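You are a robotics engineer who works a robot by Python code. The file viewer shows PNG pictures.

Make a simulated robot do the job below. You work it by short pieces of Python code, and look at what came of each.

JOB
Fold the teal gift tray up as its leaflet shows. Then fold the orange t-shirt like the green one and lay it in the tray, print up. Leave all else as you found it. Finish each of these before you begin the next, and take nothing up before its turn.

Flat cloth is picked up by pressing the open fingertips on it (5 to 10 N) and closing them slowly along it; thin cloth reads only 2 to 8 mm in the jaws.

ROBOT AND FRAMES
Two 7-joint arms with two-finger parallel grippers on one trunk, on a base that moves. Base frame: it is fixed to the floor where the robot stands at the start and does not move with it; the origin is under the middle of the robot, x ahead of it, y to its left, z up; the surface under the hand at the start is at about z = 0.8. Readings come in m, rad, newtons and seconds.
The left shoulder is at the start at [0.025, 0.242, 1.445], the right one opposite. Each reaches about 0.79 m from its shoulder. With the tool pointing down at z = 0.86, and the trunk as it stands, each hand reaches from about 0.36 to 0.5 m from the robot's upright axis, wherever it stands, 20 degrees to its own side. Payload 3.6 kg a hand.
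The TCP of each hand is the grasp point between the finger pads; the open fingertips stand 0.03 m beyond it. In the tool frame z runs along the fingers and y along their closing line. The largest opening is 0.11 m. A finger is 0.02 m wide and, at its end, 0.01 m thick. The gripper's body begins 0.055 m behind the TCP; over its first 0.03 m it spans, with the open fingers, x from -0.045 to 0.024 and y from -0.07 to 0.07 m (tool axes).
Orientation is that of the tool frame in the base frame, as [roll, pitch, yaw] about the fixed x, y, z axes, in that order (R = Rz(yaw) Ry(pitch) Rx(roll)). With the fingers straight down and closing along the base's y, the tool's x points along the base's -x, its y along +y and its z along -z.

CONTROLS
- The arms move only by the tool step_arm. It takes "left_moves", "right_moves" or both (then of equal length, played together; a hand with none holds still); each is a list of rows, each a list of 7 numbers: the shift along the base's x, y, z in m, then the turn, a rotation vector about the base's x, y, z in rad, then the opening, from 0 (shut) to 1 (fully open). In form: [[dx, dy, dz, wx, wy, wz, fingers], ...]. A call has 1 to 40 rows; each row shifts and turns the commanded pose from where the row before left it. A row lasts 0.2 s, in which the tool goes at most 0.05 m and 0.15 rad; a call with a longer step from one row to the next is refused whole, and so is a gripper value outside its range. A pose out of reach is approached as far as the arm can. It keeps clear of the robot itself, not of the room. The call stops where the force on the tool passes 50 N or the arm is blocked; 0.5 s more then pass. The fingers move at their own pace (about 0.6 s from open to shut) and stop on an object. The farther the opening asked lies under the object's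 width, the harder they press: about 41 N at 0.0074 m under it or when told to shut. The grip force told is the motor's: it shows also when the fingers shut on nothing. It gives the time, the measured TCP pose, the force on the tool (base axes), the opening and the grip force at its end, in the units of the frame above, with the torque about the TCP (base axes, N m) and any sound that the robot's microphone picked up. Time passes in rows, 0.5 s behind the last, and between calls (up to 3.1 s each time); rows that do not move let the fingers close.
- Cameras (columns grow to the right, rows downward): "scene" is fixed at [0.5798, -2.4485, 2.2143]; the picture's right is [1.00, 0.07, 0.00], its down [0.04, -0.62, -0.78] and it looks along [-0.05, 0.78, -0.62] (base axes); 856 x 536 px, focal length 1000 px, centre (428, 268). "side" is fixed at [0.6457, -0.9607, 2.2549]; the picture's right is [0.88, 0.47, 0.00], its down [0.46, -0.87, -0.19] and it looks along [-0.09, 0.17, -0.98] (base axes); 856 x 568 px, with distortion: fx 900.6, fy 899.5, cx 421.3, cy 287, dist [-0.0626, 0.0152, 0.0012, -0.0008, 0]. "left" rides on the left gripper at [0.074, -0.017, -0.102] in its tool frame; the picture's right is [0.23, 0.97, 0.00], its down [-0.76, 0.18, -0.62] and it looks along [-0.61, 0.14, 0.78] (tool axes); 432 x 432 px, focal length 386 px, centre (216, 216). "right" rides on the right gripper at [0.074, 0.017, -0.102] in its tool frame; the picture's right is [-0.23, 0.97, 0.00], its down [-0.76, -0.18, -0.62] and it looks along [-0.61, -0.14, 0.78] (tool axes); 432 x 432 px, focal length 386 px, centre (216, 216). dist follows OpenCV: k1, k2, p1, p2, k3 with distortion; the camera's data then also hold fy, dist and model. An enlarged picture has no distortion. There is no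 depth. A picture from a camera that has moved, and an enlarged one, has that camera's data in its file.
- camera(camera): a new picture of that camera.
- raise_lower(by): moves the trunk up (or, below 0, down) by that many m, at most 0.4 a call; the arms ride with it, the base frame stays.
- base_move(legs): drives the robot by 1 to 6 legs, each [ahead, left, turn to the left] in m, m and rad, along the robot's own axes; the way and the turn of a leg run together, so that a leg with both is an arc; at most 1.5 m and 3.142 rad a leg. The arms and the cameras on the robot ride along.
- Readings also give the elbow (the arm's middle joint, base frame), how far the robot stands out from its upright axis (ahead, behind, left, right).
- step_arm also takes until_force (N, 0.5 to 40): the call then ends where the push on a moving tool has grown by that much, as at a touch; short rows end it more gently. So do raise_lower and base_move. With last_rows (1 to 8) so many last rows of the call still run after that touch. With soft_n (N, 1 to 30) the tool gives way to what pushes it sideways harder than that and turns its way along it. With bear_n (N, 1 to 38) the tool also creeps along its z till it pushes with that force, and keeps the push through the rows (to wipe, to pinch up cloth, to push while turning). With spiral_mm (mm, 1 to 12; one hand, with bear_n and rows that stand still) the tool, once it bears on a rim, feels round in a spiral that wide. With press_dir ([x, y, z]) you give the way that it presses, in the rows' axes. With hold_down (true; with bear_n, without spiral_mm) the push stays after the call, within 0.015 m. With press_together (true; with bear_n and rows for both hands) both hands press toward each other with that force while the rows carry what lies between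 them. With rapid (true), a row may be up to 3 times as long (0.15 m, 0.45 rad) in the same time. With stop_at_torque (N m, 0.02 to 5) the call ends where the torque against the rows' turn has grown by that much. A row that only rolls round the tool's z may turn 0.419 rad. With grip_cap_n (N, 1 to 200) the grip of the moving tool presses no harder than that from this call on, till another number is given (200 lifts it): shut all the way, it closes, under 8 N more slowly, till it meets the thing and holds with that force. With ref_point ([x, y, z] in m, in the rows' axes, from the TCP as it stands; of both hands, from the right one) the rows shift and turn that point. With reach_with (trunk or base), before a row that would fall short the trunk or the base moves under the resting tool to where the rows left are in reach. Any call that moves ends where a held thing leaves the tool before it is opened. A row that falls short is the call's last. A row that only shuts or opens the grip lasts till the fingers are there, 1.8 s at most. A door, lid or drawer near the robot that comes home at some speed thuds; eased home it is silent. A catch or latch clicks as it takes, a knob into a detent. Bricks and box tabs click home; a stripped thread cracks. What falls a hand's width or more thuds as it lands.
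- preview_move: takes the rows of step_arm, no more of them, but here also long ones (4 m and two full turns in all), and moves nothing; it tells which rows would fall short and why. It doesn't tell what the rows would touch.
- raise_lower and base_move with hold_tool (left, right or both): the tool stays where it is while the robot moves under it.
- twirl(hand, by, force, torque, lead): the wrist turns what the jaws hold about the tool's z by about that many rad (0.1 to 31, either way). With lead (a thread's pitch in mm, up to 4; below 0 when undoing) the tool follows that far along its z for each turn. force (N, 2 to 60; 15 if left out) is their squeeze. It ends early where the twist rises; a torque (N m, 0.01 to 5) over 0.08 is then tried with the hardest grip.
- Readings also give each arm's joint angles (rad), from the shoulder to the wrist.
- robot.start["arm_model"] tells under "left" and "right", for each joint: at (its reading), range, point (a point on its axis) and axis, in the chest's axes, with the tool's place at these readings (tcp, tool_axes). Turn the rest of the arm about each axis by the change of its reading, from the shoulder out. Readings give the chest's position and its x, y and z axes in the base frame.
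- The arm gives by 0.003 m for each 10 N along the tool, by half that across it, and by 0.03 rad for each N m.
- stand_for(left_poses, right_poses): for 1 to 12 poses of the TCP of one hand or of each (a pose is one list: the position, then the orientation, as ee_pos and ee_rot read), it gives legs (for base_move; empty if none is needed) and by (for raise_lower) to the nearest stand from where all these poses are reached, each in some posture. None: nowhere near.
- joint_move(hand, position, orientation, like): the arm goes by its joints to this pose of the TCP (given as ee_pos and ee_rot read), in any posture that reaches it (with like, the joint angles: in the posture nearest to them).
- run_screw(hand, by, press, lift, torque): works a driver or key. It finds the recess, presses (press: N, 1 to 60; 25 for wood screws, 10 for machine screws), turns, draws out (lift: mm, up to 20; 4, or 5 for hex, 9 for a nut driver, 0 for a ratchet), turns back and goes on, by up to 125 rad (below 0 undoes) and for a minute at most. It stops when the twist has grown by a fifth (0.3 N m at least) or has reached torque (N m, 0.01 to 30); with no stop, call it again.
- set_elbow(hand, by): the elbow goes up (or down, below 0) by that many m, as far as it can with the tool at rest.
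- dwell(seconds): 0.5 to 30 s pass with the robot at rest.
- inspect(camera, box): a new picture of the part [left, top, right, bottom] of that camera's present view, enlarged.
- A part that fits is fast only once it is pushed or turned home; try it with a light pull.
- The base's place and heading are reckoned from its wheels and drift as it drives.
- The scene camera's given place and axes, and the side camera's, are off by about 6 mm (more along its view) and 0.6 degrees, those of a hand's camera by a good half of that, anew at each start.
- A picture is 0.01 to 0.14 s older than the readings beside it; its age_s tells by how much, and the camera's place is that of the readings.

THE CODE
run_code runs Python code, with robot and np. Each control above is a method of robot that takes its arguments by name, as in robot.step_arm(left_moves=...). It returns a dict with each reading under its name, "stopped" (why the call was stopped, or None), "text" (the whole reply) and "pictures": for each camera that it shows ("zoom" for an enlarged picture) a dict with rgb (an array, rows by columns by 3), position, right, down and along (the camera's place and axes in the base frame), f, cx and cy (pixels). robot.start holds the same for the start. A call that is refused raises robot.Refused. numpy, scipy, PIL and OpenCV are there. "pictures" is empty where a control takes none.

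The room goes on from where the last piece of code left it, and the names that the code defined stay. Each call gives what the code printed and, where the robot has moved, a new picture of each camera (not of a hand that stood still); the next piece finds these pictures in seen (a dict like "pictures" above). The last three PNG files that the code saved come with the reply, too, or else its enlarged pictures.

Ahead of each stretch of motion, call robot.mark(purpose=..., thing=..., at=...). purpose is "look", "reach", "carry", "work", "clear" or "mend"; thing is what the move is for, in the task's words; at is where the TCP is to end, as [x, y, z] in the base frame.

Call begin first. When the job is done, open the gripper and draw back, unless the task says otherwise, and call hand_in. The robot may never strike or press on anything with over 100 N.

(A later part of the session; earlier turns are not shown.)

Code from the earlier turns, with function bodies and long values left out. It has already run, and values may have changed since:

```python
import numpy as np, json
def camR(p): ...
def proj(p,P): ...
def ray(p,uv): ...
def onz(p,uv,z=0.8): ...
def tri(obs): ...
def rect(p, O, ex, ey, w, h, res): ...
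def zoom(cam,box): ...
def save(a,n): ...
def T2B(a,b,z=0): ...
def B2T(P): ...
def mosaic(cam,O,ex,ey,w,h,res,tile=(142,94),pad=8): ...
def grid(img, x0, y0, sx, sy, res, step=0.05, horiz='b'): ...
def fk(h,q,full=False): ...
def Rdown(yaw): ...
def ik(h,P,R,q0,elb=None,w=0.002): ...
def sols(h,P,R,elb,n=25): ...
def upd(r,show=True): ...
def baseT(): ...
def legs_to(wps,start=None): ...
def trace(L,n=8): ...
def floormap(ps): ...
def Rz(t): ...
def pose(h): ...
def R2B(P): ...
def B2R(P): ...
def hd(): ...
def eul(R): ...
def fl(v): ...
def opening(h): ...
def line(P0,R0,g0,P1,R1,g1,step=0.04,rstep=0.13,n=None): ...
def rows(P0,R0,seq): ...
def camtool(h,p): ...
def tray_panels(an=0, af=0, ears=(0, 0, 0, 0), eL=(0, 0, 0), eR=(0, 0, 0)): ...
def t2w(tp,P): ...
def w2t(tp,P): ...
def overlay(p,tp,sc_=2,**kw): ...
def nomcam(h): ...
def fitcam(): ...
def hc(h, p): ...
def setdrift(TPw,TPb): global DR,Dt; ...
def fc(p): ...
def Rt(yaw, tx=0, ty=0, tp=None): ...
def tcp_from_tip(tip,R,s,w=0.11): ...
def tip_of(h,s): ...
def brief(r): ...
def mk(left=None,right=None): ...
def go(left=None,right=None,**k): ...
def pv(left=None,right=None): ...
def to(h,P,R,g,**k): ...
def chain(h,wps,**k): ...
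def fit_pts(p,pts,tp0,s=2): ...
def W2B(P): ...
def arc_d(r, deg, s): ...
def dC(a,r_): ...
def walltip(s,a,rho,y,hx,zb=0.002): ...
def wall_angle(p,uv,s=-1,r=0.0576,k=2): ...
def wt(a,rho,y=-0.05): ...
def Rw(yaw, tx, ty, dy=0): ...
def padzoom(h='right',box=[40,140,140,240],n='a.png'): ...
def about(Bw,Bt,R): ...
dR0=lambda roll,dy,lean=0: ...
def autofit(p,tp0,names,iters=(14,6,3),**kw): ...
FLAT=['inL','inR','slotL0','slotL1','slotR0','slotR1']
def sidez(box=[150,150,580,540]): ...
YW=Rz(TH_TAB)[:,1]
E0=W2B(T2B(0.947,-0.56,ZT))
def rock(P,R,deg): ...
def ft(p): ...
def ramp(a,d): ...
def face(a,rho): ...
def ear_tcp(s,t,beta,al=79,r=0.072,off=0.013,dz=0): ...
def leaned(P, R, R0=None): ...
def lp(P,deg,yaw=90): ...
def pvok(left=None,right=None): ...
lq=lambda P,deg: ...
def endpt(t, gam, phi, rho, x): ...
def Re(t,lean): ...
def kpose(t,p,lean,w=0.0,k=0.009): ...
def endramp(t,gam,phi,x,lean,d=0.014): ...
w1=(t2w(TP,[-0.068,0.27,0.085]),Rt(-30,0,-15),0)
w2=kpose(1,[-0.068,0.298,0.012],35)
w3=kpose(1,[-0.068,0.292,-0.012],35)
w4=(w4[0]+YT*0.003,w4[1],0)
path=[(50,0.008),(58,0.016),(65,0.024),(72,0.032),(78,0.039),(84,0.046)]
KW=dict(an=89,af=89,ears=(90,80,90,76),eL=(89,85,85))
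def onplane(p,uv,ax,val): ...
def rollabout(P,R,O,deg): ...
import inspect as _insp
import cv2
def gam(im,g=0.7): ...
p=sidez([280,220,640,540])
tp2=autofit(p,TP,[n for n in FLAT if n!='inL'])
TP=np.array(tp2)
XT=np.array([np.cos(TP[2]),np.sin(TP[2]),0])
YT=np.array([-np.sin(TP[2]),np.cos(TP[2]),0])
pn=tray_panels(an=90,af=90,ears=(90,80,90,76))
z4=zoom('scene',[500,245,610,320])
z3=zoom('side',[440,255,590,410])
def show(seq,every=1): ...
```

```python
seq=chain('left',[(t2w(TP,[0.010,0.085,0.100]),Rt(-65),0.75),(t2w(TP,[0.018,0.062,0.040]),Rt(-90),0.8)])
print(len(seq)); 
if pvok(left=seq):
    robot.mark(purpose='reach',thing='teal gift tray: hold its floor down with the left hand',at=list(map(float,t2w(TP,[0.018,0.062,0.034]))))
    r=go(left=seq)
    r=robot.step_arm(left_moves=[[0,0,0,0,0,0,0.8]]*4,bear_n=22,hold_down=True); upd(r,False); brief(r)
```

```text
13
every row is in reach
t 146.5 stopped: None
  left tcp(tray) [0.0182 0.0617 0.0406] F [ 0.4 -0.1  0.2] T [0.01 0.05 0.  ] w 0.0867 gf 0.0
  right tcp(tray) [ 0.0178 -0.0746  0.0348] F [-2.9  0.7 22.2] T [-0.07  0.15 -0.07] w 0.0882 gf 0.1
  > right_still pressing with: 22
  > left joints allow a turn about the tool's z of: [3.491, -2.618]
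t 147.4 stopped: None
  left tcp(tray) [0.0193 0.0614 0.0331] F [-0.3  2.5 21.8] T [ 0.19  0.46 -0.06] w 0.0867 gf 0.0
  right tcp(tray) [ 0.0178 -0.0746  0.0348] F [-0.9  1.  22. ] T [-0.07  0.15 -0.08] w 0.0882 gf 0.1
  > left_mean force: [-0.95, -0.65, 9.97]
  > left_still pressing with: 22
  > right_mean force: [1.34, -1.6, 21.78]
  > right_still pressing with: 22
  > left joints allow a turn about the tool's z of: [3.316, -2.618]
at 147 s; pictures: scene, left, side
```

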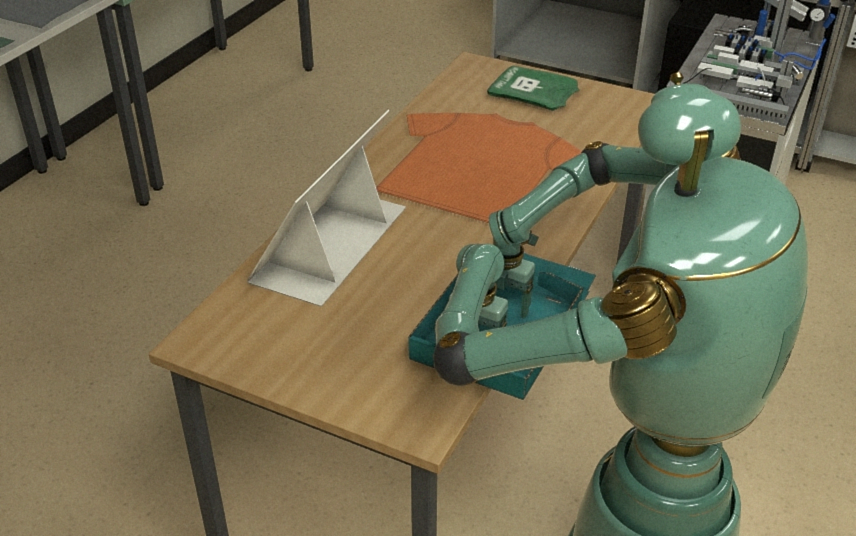

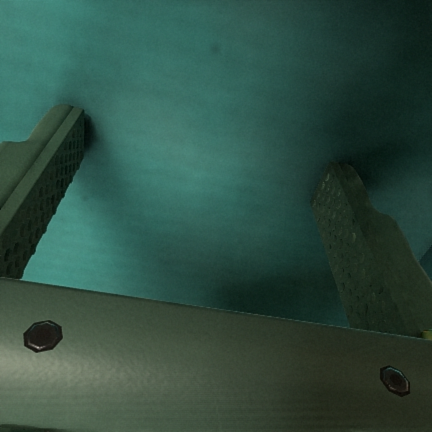

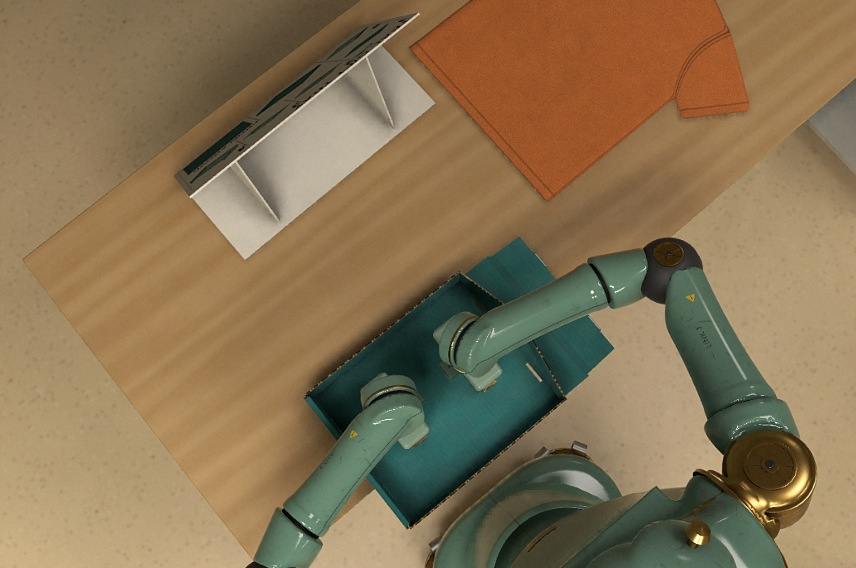

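```python
def earw(s,beta,r=0.08,zt=0.034):
    b=np.radians(beta-90)
    x=0.1275-r*np.cos(b); y=-0.156+r*np.sin(b)
    k=np.clip((beta-85)/25,0,1)
    return np.array([s*(x-0.0117*k),y-0.0112,zt+0.03])
dz=np.array([0,0,0.008]); R9=Rt(90)
wps=[(t2w(TP,np.array([0.024,-0.095,0.090])+dz),R9,0.5),
     (t2w(TP,np.array([0.045,-0.185,0.097])+dz),R9,0.0),
     (t2w(TP,np.array([0.050,-0.199,0.085])+dz),R9,0.0),
     (t2w(TP,np.array([0.050,-0.197,0.064])+dz),R9,0.0)]
seqA=chain('right',wps)
sweep=[(t2w(TP,earw(1,b)+dz),R9,0.0) for b in (90,108,126,142,154,163,163)]
back=[(t2w(TP,np.array(p)+dz),R9,0.0) for p in ([0.068,-0.105,0.068],[0.042,-0.132,0.078],[0.018,-0.157,0.094],[-0.014,-0.180,0.097],[-0.044,-0.196,0.090],[-0.050,-0.197,0.064])]
print(len(seqA),len(sweep),len(back))
if pvok(right=seqA+sweep+back):
    robot.mark(purpose='work',thing='teal gift tray: crease the far right ear in',at=list(map(float,sweep[-1][0])))
    r=go(right=seqA+sweep+back)
    p=sidez([420,225,630,420]); save(overlay(p,TP,1,an=90,af=90,ears=(90,80,90,90),eL=(90,90,90)),'a.png')
```

```text
7 7 6
every row is in reach
t 151.9 stopped: None
  left tcp(tray) [0.0194 0.0613 0.0331] F [-2.4  3.2 22.4] T [ 0.24  0.4  -0.03] w 0.0867 gf 0.1
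  right tcp(tray) [-0.0516 -0.1989  0.0635] F [0.  0.  0.4] T [0.   0.01 0.  ] w 0.0 gf 29.7
  > left_still pressing with: 22
  > right joints allow a turn about the tool's z of: [2.618, -3.316]
at 152 s; pictures: scene, right, side, a.png
```

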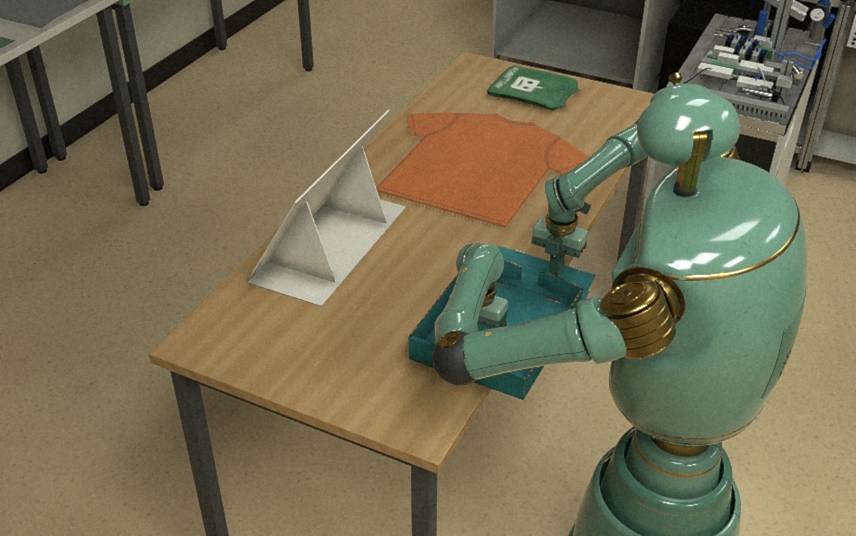

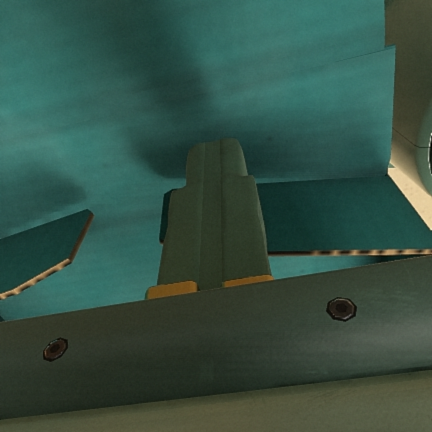

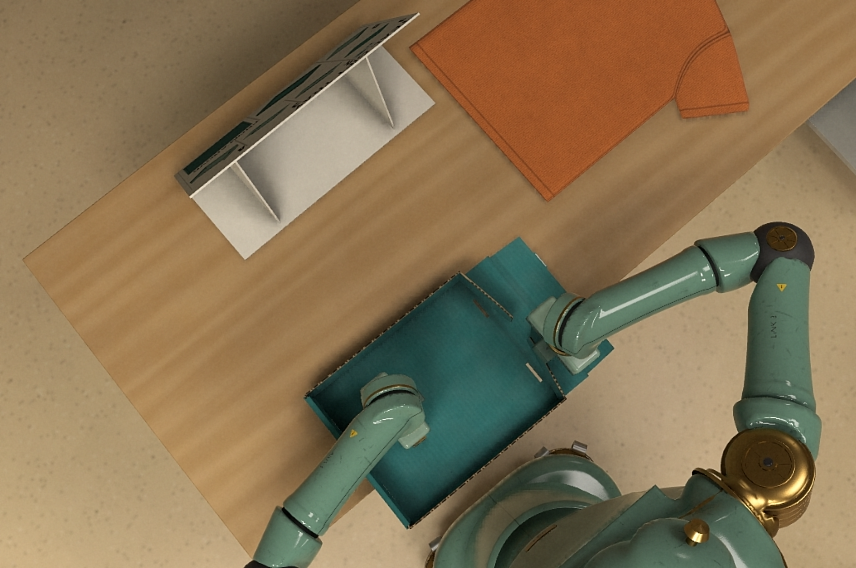

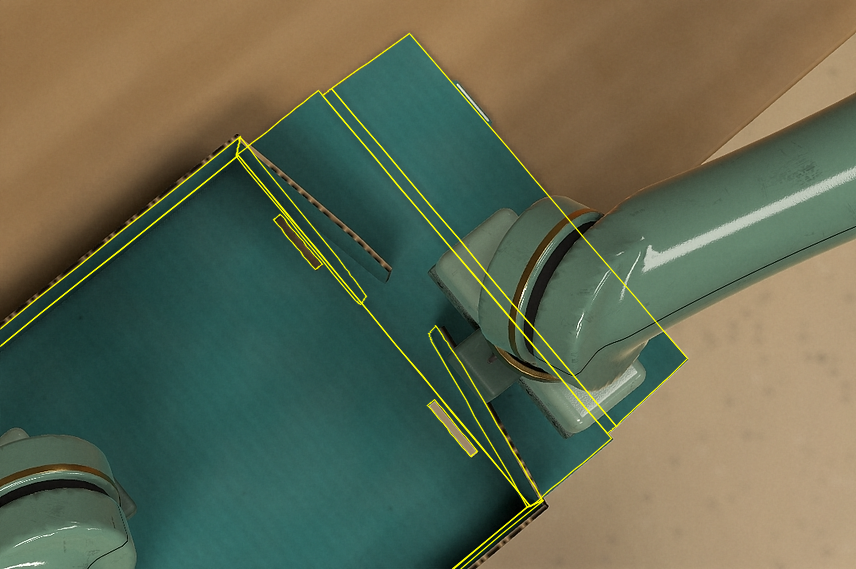

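```python
pr=hc('right',robot.camera(camera='right')['pictures']['right'])
ims=[overlay(pr,TP,2,an=a,af=a,ears=(90,80,90,80),eL=(90,90,90)) for a in (90,86)]
save(np.hstack([gam(np.asarray(i),0.7) for i in ims]),'a.png')
p=sidez([440,250,590,410]); save(gam(np.asarray(overlay(p,TP,1,an=86,af=87,ears=(90,80,90,80),eL=(90,90,90)))),'b.png')
```

```text
at 152 s; pictures: a.png, b.png
```

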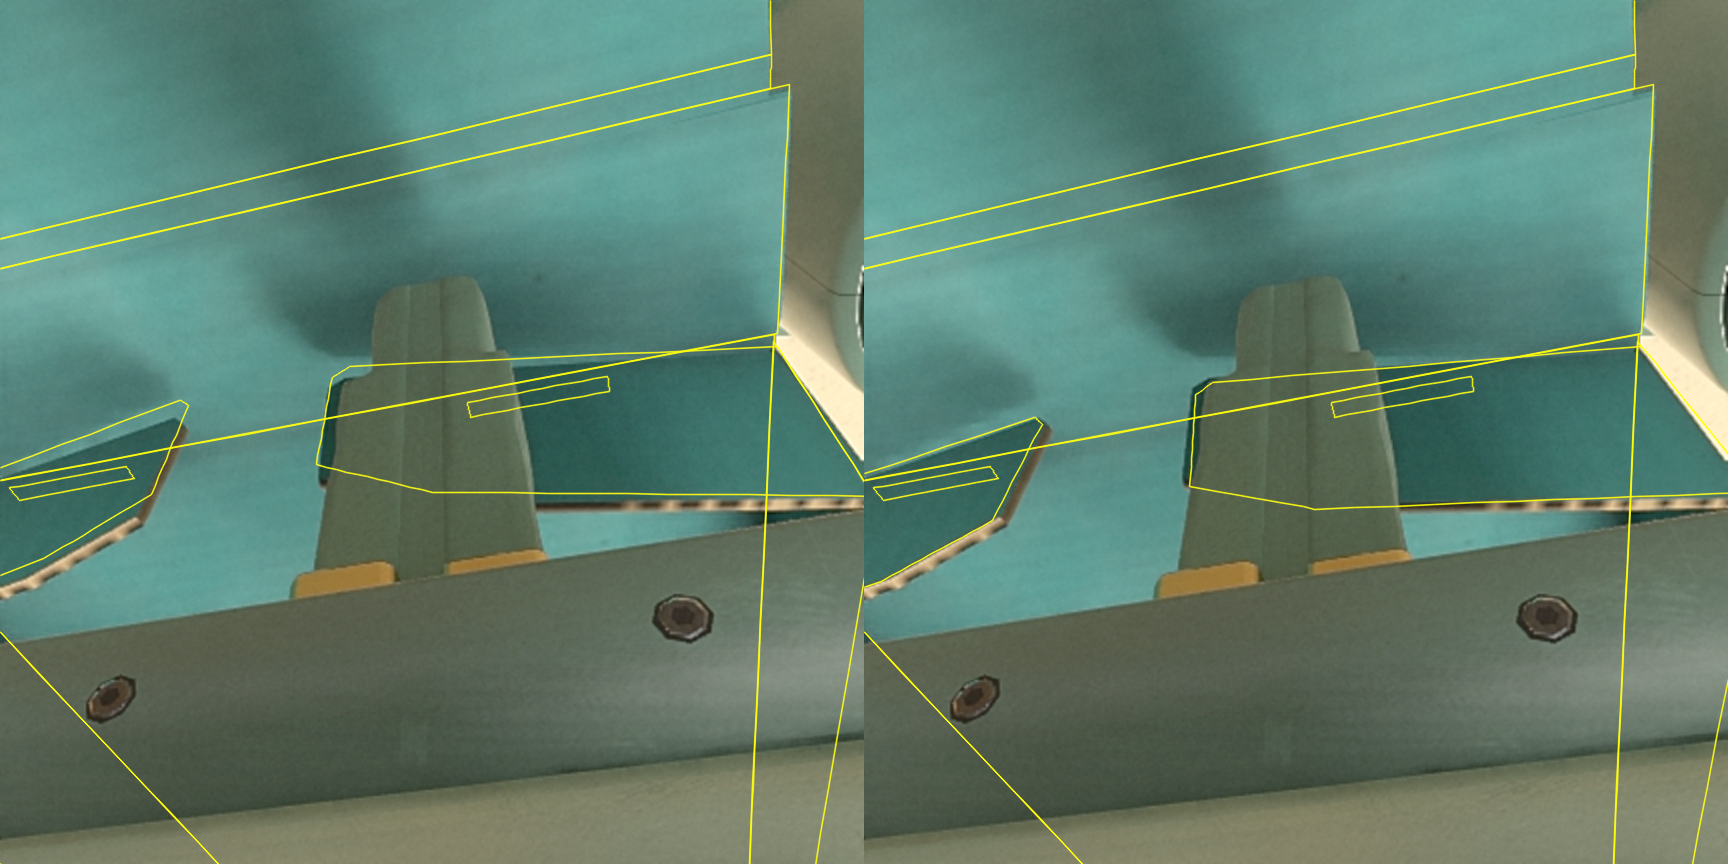

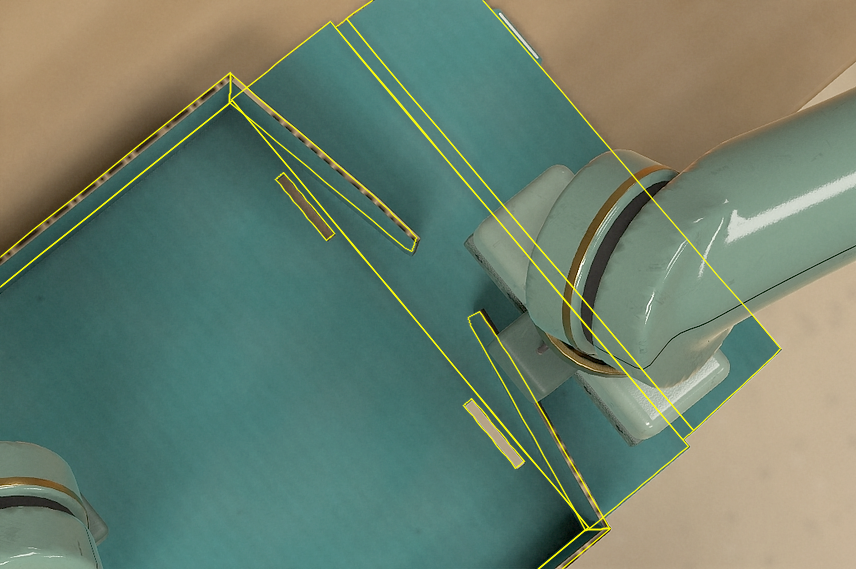

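```python
t=-1
for w in (w1,w2,w3,w4): print(np.round(w2t(TP,w[0]),4))
# table edge in tray frame
for yy in (-0.3,0,0.3):
    q=w2t(TP,np.array(E0)+yy*np.array(YW)); print('edge',np.round(q,4))
W2=kpose(t,[-0.069,t*0.298,0.012],35); W3=kpose(t,[-0.069,t*0.292,-0.012],35); W4=endramp(t,0,0,-0.069,35)
for w in (W2,W3,W4): print(np.round(w2t(TP,w[0]),4), w[2])
seq=chain('right',[W2,W3,W4]); print(len(seq))
for P,R,g in seq: print(np.round(w2t(TP,P+R[:,2]*0.03),3),end=' ')
print(pvok(right=seq))
```

```text
[-0.0697  0.2673  0.085 ]
[-0.0698  0.3193  0.0306]
[-0.0698  0.3133  0.0066]
[-0.0697  0.2991  0.0086]
edge [-0.0427 -0.3025 -0.002 ]
edge [-0.0467 -0.0025 -0.002 ]
edge [-0.0508  0.2975 -0.002 ]
[-0.069  -0.322   0.0306] 0.0
[-0.069  -0.316   0.0066] 0.0
[-0.069  -0.2988  0.0086] 0.0
15
[-0.054 -0.207  0.031] [-0.056 -0.215  0.029] [-0.058 -0.223  0.026] [-0.06  -0.232  0.024] [-0.062 -0.24   0.022] [-0.063 -0.248  0.02 ] [-0.065 -0.256  0.018] [-0.066 -0.264  0.016] [-0.067 -0.272  0.014] [-0.068 -0.28   0.012] [-0.068 -0.288  0.01 ] [-0.069 -0.296  0.008] [-0.069 -0.305  0.006] [-0.069 -0.299 -0.018] [-0.069 -0.282 -0.016] every row is in reach
True
at 152 s; pictures: scene, side
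```

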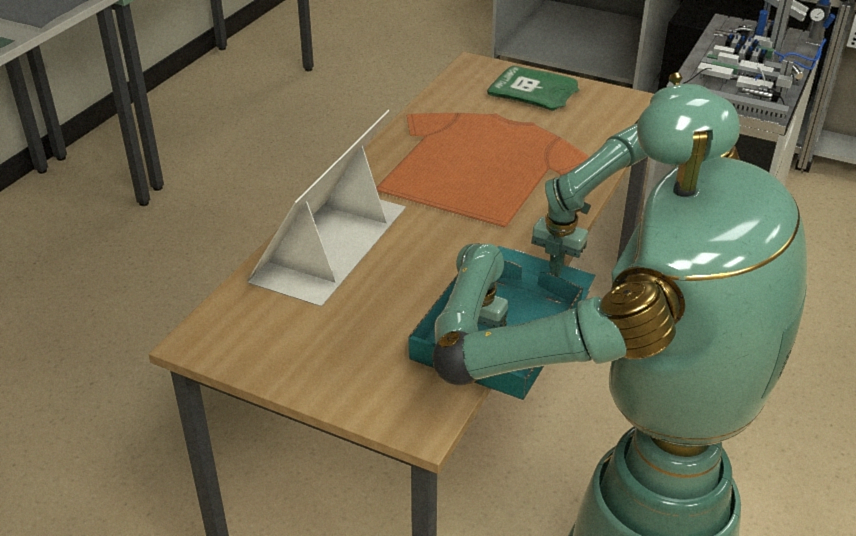

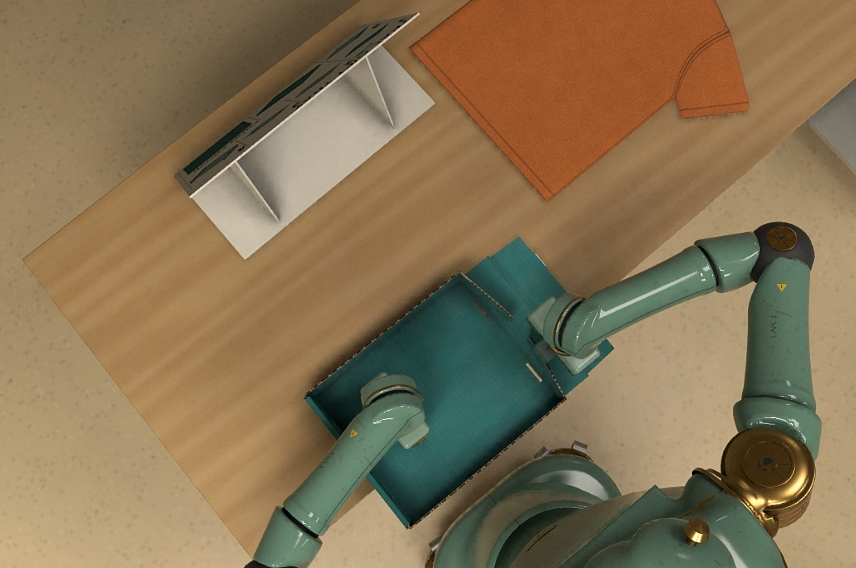

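```python
W2=kpose(t,[-0.069,t*0.298,0.018],35)
seq=chain('right',[W2,W3,W4])
lift1=[endramp(t,*a) for a in [(4,3.5,-.069,35),(10,9,-.069,35),(17,15,-.069,35),(26,17,-.069,35),(37,15,-.068,35),(48,14,-.064,33)]]
if pvok(right=seq+lift1):
    robot.mark(purpose='work',thing='teal gift tray: raise the right end wall',at=list(map(float,lift1[-1][0])))
    r=go(right=seq+lift1)
    p=sidez([440,225,630,410]); save(gam(np.asarray(overlay(p,TP,1,an=86,af=87,ears=(90,85,90,85),eL=(90,90,90),eR=(48,7,7)))),'b.png')
```

```text
every row is in reach
t 156.4 stopped: None
  left tcp(tray) [0.0195 0.0611 0.0331] F [-2.2  4.5 23. ] T [ 0.25  0.42 -0.04] w 0.0867 gf 0.1
  right tcp(tray) [-0.0638 -0.2487  0.1096] F [-1.4 -2.6  0.3] T [-0.09  0.03  0.03] w 0.0 gf 30.0
  > left_still pressing with: 22
  > right joints allow a turn about the tool's z of: [2.094, -3.84]
at 156 s; pictures: scene, right, side, b.png
```

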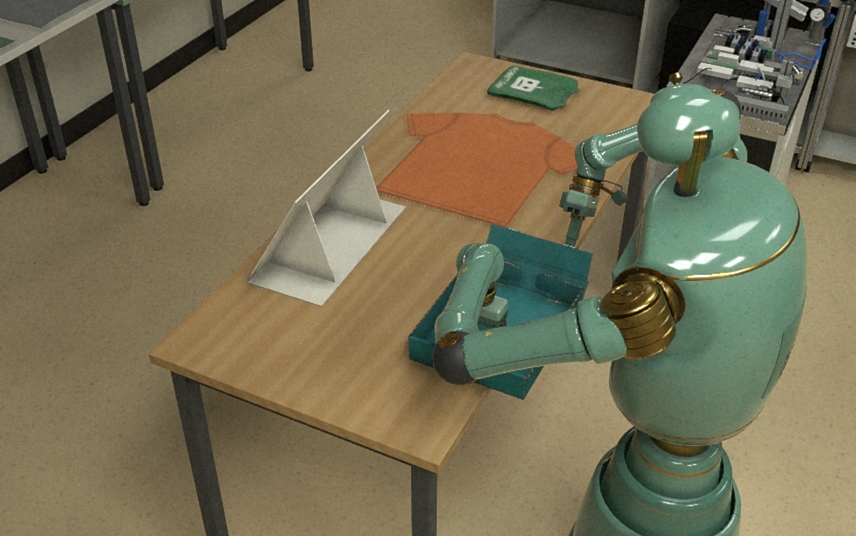

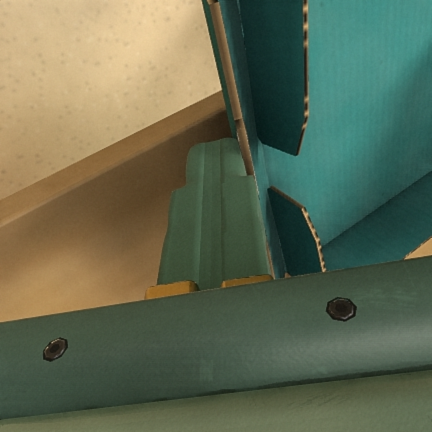

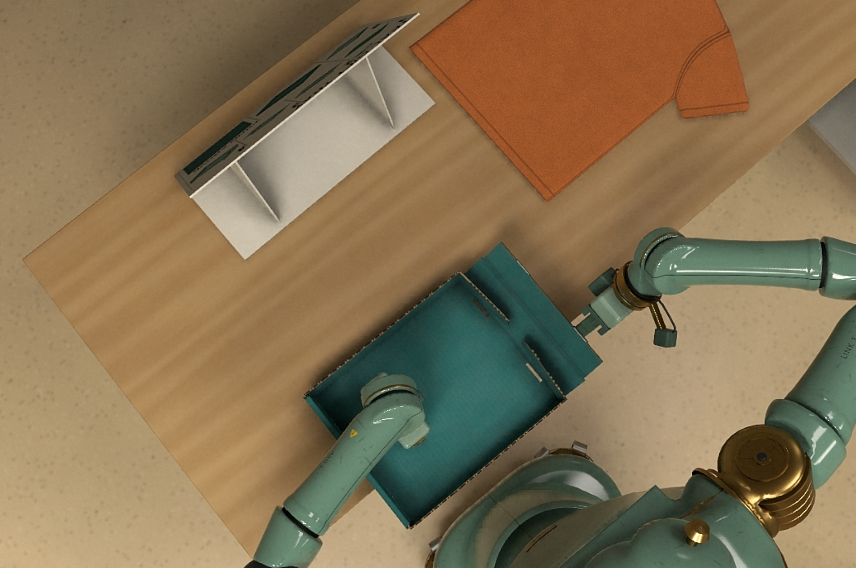

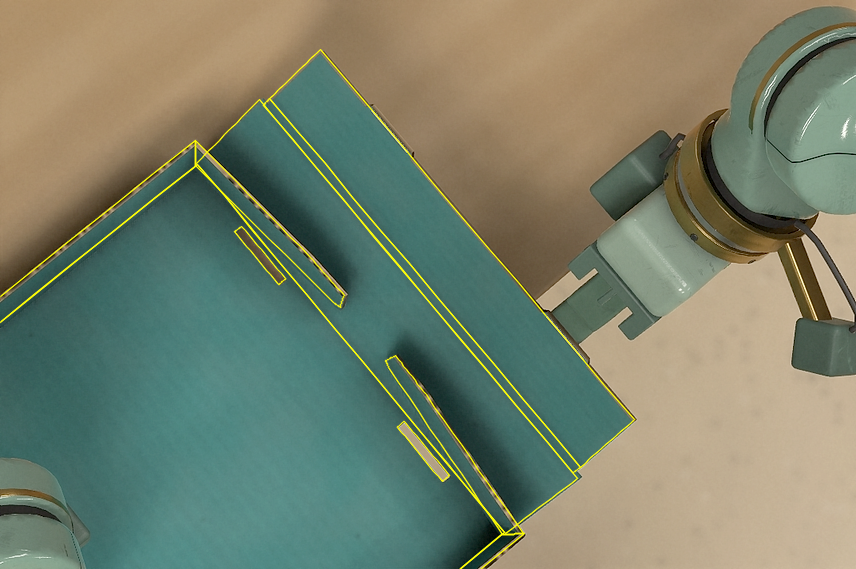

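```python
lift2=[endramp(t,*a) for a in [(59,14,-.054,28),(70,14,-.042,22),(80,14,-.030,16),(88,14,-.022,10)]]
roll1=[kpose(t,endpt(t,92,ph,rho,x),ln) for ph,rho,x,ln in [(20,0.043,-0.017,6),(30,0.042,-0.013,3),(42,0.041,-0.010,0)]]
roll2=[kpose(t,endpt(t,92,ph,0.040,-0.010),0,w) for ph,w in path]
def straddle(w,yo,zt,roll=0.0,x=-0.010,g=None):
    R=Rt(0); P=t2w(TP,[x,t*(yo-w/2),zt+0.03]); O=t2w(TP,[x,t*yo,zt])
    P,R=rollabout(P,R,O,-t*roll)
    return (P,R,(w if g is None else g)/0.11)
desc=[straddle(0.046,yo,z) for yo,z in [(0.1660,0.058),(0.1650,0.049),(0.1638,0.040),(0.1625,0.032)]]
seq=lift2+roll1+roll2+desc
for P,R,g in seq:
    print(np.round(w2t(TP,P),4),'inner',np.round(w2t(TP,P+R@np.array([0,-t*g*0.055,0.03])),4),'outer',np.round(w2t(TP,P+R@np.array([0,t*g*0.055,0.03])),4),round(g*0.11,3))
print(pvok(right=seq))
```

```text
[-0.054  -0.227   0.1233] inner [-0.054  -0.2129  0.0969] outer [-0.054  -0.2129  0.0969] 0.0
[-0.042  -0.2048  0.1327] inner [-0.042  -0.1935  0.1049] outer [-0.042  -0.1935  0.1049] 0.0
[-0.03   -0.1833  0.1377] inner [-0.03   -0.175   0.1089] outer [-0.03   -0.175   0.1089] 0.0
[-0.022  -0.1651  0.1395] inner [-0.022  -0.1599  0.1099] outer [-0.022  -0.1599  0.1099] 0.0
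[-0.017  -0.1513  0.1368] inner [-0.017  -0.1482  0.1069] outer [-0.017  -0.1482  0.1069] 0.0
[-0.013  -0.1431  0.1331] inner [-0.013  -0.1415  0.1032] outer [-0.013  -0.1415  0.1032] 0.0
[-0.01   -0.1346  0.1274] inner [-0.01   -0.1346  0.0974] outer [-0.01   -0.1346  0.0974] 0.0
[-0.01   -0.135   0.1225] inner [-0.01   -0.131   0.0925] outer [-0.01   -0.139   0.0925] 0.008
[-0.01   -0.1354  0.1177] inner [-0.01   -0.1274  0.0877] outer [-0.01   -0.1434  0.0877] 0.016
[-0.01   -0.1367  0.1132] inner [-0.01   -0.1247  0.0832] outer [-0.01   -0.1487  0.0832] 0.024
[-0.01   -0.1387  0.1084] inner [-0.01   -0.1227  0.0784] outer [-0.01   -0.1547  0.0784] 0.032
[-0.01   -0.1409  0.1041] inner [-0.01   -0.1214  0.0741] outer [-0.01   -0.1604  0.0741] 0.039
[-0.01   -0.1435  0.0997] inner [-0.01   -0.1205  0.0697] outer [-0.01   -0.1665  0.0697] 0.046
[-0.01  -0.143  0.088] inner [-0.01  -0.12   0.058] outer [-0.01  -0.166  0.058] 0.046
[-0.01  -0.142  0.079] inner [-0.01  -0.119  0.049] outer [-0.01  -0.165  0.049] 0.046
[-0.01   -0.1408  0.07  ] inner [-0.01   -0.1178  0.04  ] outer [-0.01   -0.1638  0.04  ] 0.046
[-0.01   -0.1395  0.062 ] inner [-0.01   -0.1165  0.032 ] outer [-0.01   -0.1625  0.032 ] 0.046
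every row is in reach
True
at 156 s; pictures: scene, side
```

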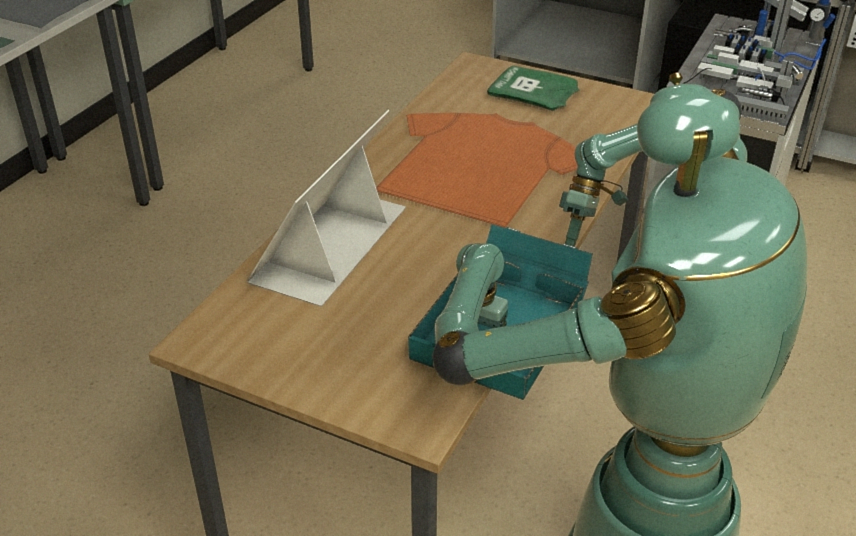

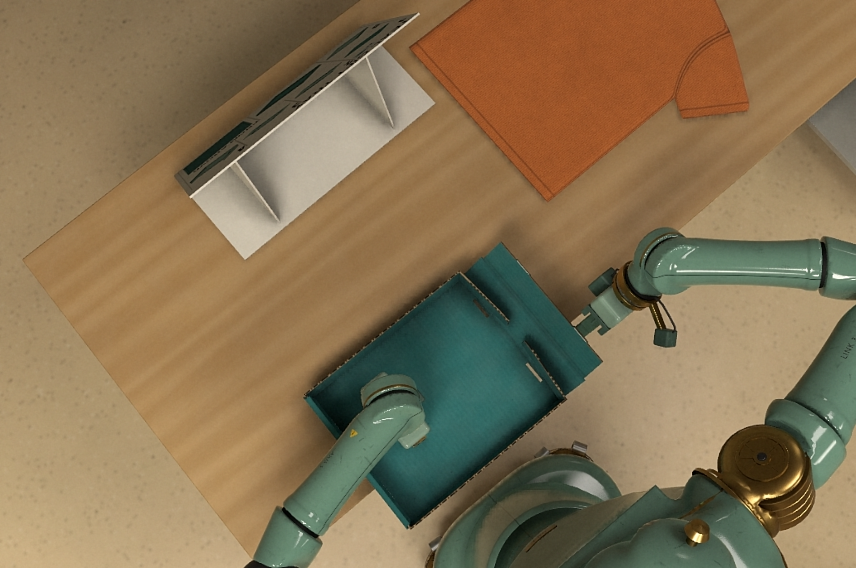

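```python
robot.mark(purpose='work',thing='teal gift tray: stand the right end wall up and roll its inner wall over',at=list(map(float,roll2[-1][0])))
r=go(right=lift2+roll1+roll2)
p=sidez([440,225,630,410]); save(gam(np.asarray(overlay(p,TP,1,an=86,af=87,ears=(90,90,90,90),eL=(90,90,90),eR=(90,42,42)))),'b.png')
pr=hc('right',r['pictures']['right']); save(gam(np.asarray(overlay(pr,TP,2,an=86,af=87,ears=(90,90,90,90),eL=(90,90,90),eR=(90,42,42)))),'a.png')
```

```text
t 159.4 stopped: None
  left tcp(tray) [0.0196 0.0611 0.0331] F [-1.9  2.5 22.5] T [ 0.2   0.43 -0.03] w 0.0867 gf 0.0
  right tcp(tray) [-0.0096 -0.1418  0.1011] F [-0.1  1.2  3.5] T [0.11 0.   0.02] w 0.0462 gf 0.1
  > left_still pressing with: 22
  > right joints allow a turn about the tool's z of: [1.047, -5.411]
Traceback (most recent call last):
  File "code83", line 4, in <module>
    pr=hc('right',r['pictures']['right']); save(gam(np.asarray(overlay(pr,TP,2,an=86,af=87,ears=(90,90,90,90),eL=(90,90,90),eR=(90,42,42)))),'a.png')
                  ~~~~~~~~~~~~~^^^^^^^^^
KeyError: 'right'
at 159 s; pictures: scene, right, side, b.png
```

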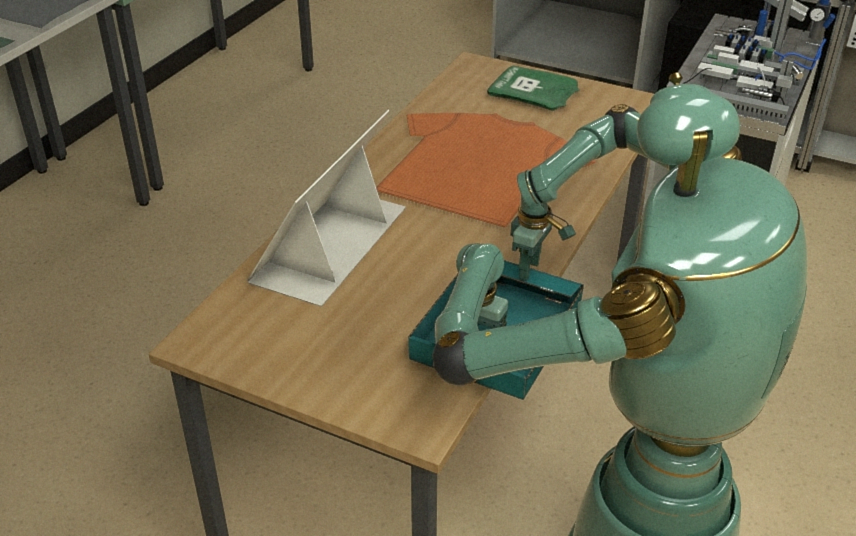

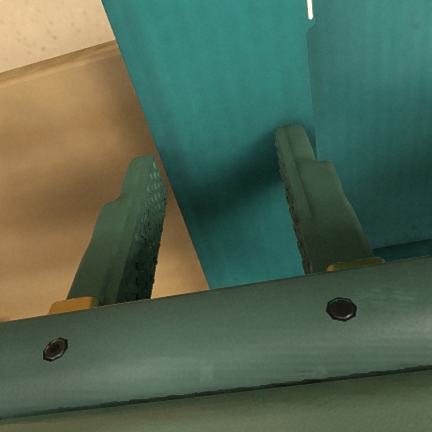

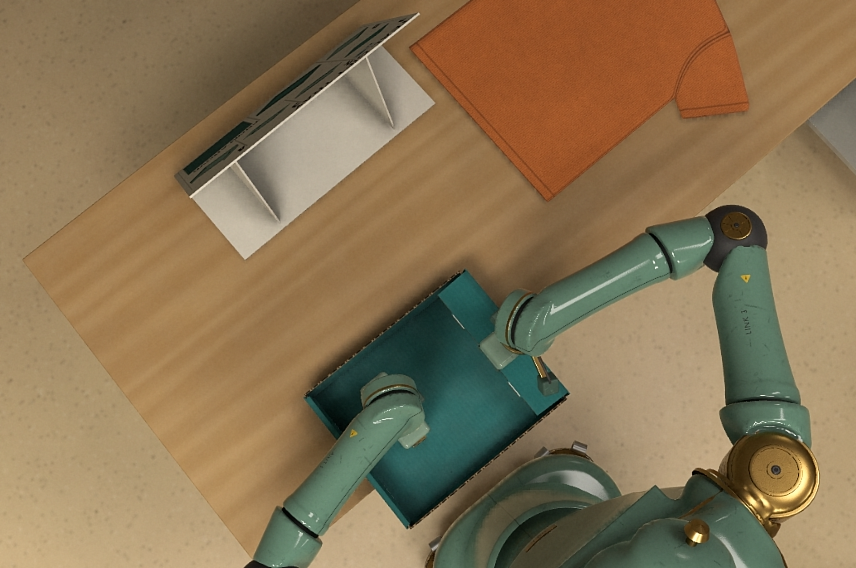

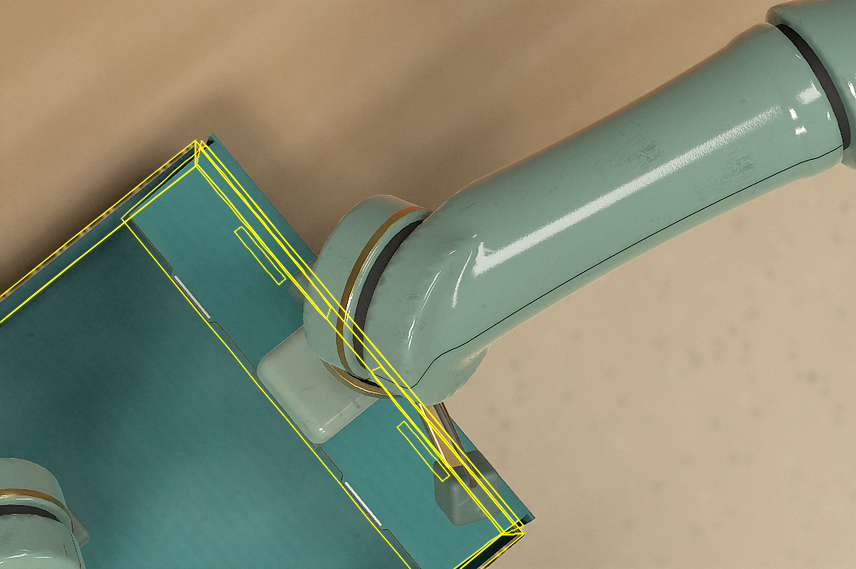

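```python
pr=hc('right',robot.camera(camera='right')['pictures']['right'])
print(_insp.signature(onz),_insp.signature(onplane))
for uv in [(103,1),(140,100),(175,195),(209,287)]:
    print(uv,[np.round(w2t(TP,onz(pr,uv,TP[3]+z)),4) for z in (0.058,0.062)])
print(np.round(w2t(TP,tip_of('right',1)),4),np.round(w2t(TP,tip_of('right',-1)),4), eul(pose('right')[1]) )
z1=zoom('right',[100,100,340,340]); save(cv2.resize(gam(z1['rgb'],0.6),None,fx=2,fy=2),'a.png')
```

```text
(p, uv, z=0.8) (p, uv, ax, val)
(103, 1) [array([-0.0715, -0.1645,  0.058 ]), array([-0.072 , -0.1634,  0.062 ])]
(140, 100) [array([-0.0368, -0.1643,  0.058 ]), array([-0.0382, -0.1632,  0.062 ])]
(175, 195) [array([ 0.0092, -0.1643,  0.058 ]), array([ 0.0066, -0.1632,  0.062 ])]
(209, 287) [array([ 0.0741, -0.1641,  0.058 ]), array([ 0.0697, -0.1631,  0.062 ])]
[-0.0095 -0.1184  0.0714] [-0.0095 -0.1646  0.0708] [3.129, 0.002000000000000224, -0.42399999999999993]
at 159 s; pictures: a.png
```

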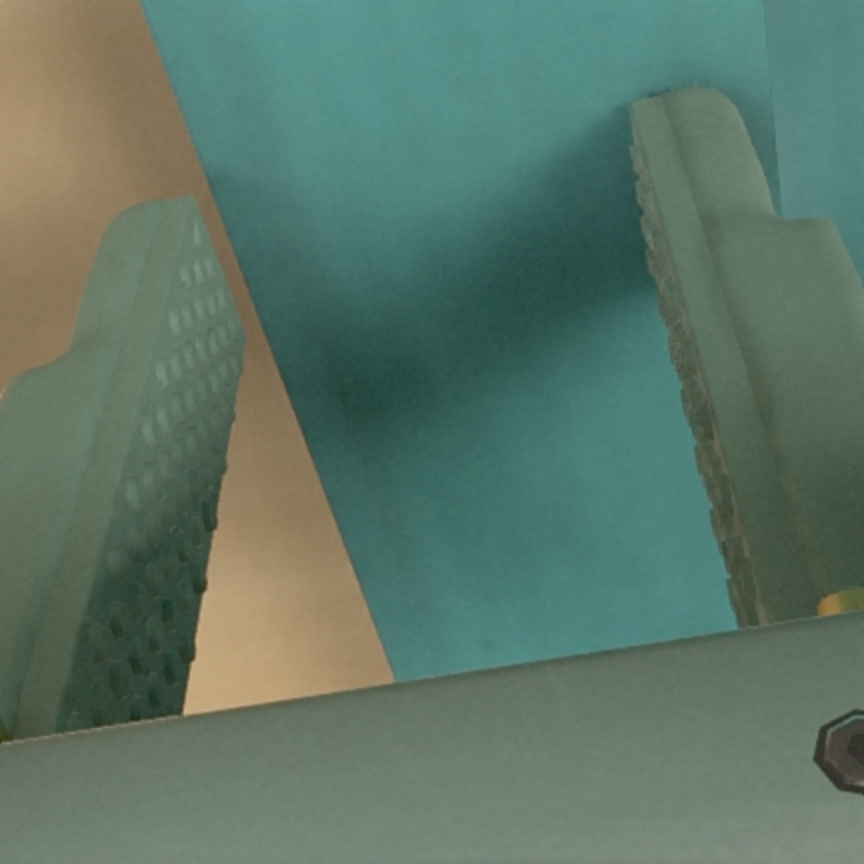

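```python
desc=[straddle(w,yo,z) for w,yo,z in [(0.052,0.1710,0.068),(0.052,0.1705,0.058),(0.052,0.1695,0.049),(0.049,0.1655,0.040),(0.046,0.1622,0.032)]]
cl=[straddle(w,yo,z,ro,g=g) for w,yo,z,ro,g in [(0.040,0.1612,0.027,0,0.043),(0.034,0.1608,0.024,0,0.037),(0.028,0.1606,0.022,0,0.031),(0.023,0.1606,0.022,1.5,0.025),
    (0.019,0.1606,0.022,4.5,0.020),(0.016,0.1606,0.022,7,0.015),(0.0135,0.1606,0.022,8,0.0),(0.0135,0.1606,0.022,8,0.0)]]
if pvok(right=desc+cl):
    robot.mark(purpose='work',thing='teal gift tray: fold the right inner wall down against the ears',at=list(map(float,cl[-1][0])))
    r=go(right=desc+cl,grip_cap_n=45)
    p=sidez([440,255,590,410]); save(gam(p['rgb'],0.6),'b.png')
    print(np.round(w2t(TP,tip_of('right',1)),4),np.round(w2t(TP,tip_of('right',-1)),4))
```

```text
every row is in reach
t 162.4 stopped: None
  left tcp(tray) [0.0196 0.0613 0.0331] F [-1.4  2.3 22.5] T [ 0.23  0.4  -0.02] w 0.0867 gf 0.0
  right tcp(tray) [-0.0099 -0.1565  0.054 ] F [-0.3  4.9  5.6] T [ 0.29 -0.07  0.02] w 0.0162 gf 38.9
  > left_still pressing with: 22
  > right joints allow a turn about the tool's z of: [1.222, -4.712]
[-0.0099 -0.1441  0.0255] [-0.0098 -0.1601  0.0231]
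at 162 s; pictures: scene, right, side, b.png
```

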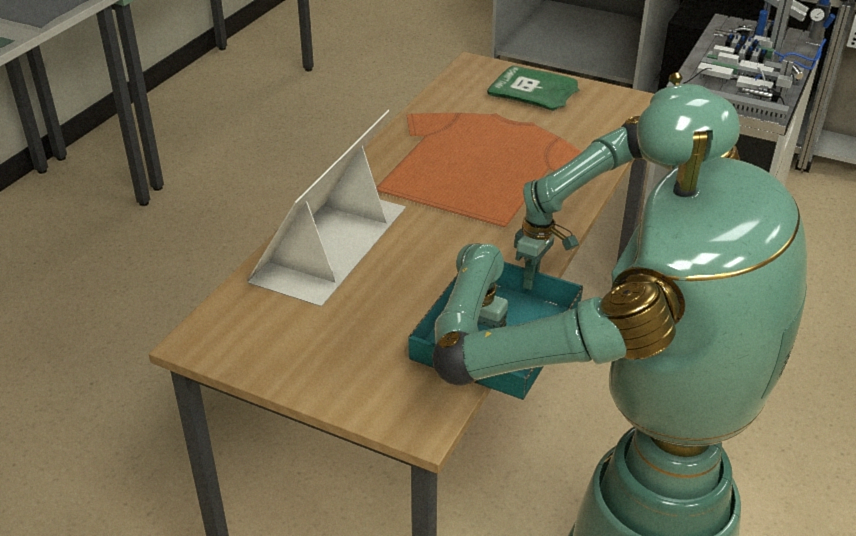

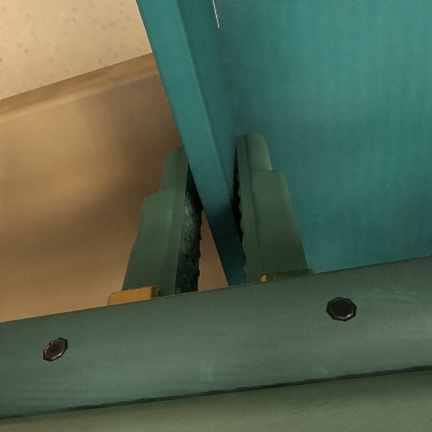

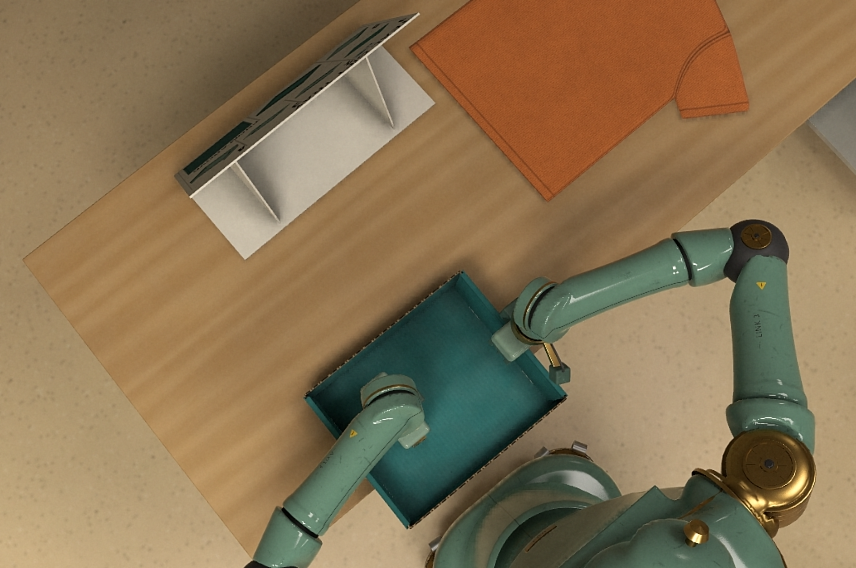

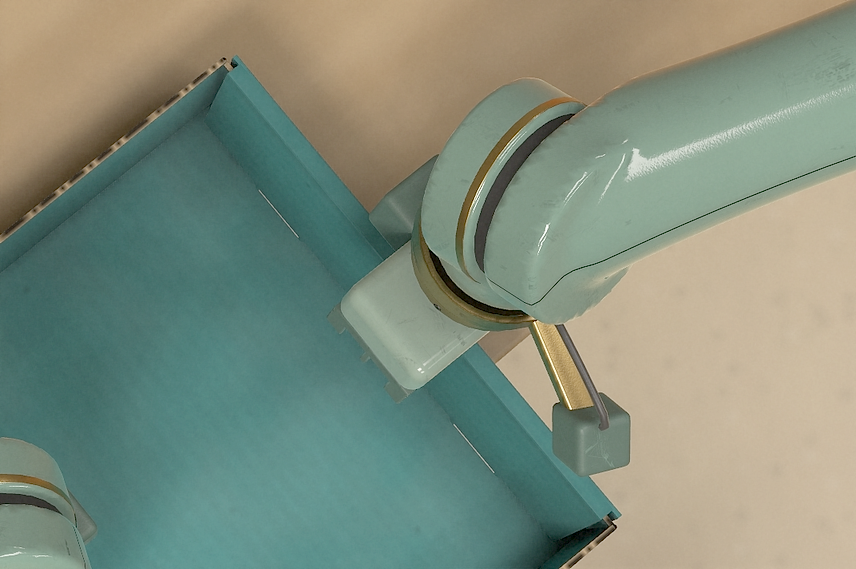

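```python
P,R=pose('right')
Pt=t2w(TP,[-0.0100,-0.1552,0.0572]); Rg=Rt(0,0,0.4)
seq=line(P,R,0.0,Pt,Rg,0.0,n=5)+[(Pt,Rg,0.0)]*2
if pvok(right=seq):
    robot.mark(purpose='work',thing='teal gift tray: press the right inner wall out against the ears',at=list(map(float,Pt)))
    r=go(right=seq)
    p=sidez([440,255,590,410]); save(gam(p['rgb'],0.6),'b.png')
    z1=zoom('right',[160,0,260,100]); save(gam(z1['rgb'],0.55),'a.png')
```

```text
every row is in reach
t 164.2 stopped: None
  left tcp(tray) [0.0197 0.0606 0.0331] F [-1.   1.3 22.2] T [ 0.19  0.41 -0.04] w 0.0867 gf 0.2
  right tcp(tray) [-0.0098 -0.1567  0.0562] F [-1.1  1.6  4.4] T [ 0.05 -0.02  0.06] w 0.0084 gf 40.7
  > left_mean force: [0.57, -1.82, 22.27]
  > left_still pressing with: 22
  > right_mean force: [-0.7, -2.69, 3.86]
  > right joints allow a turn about the tool's z of: [1.047, -4.887]
at 164 s; pictures: scene, right, side, b.png, a.png
```

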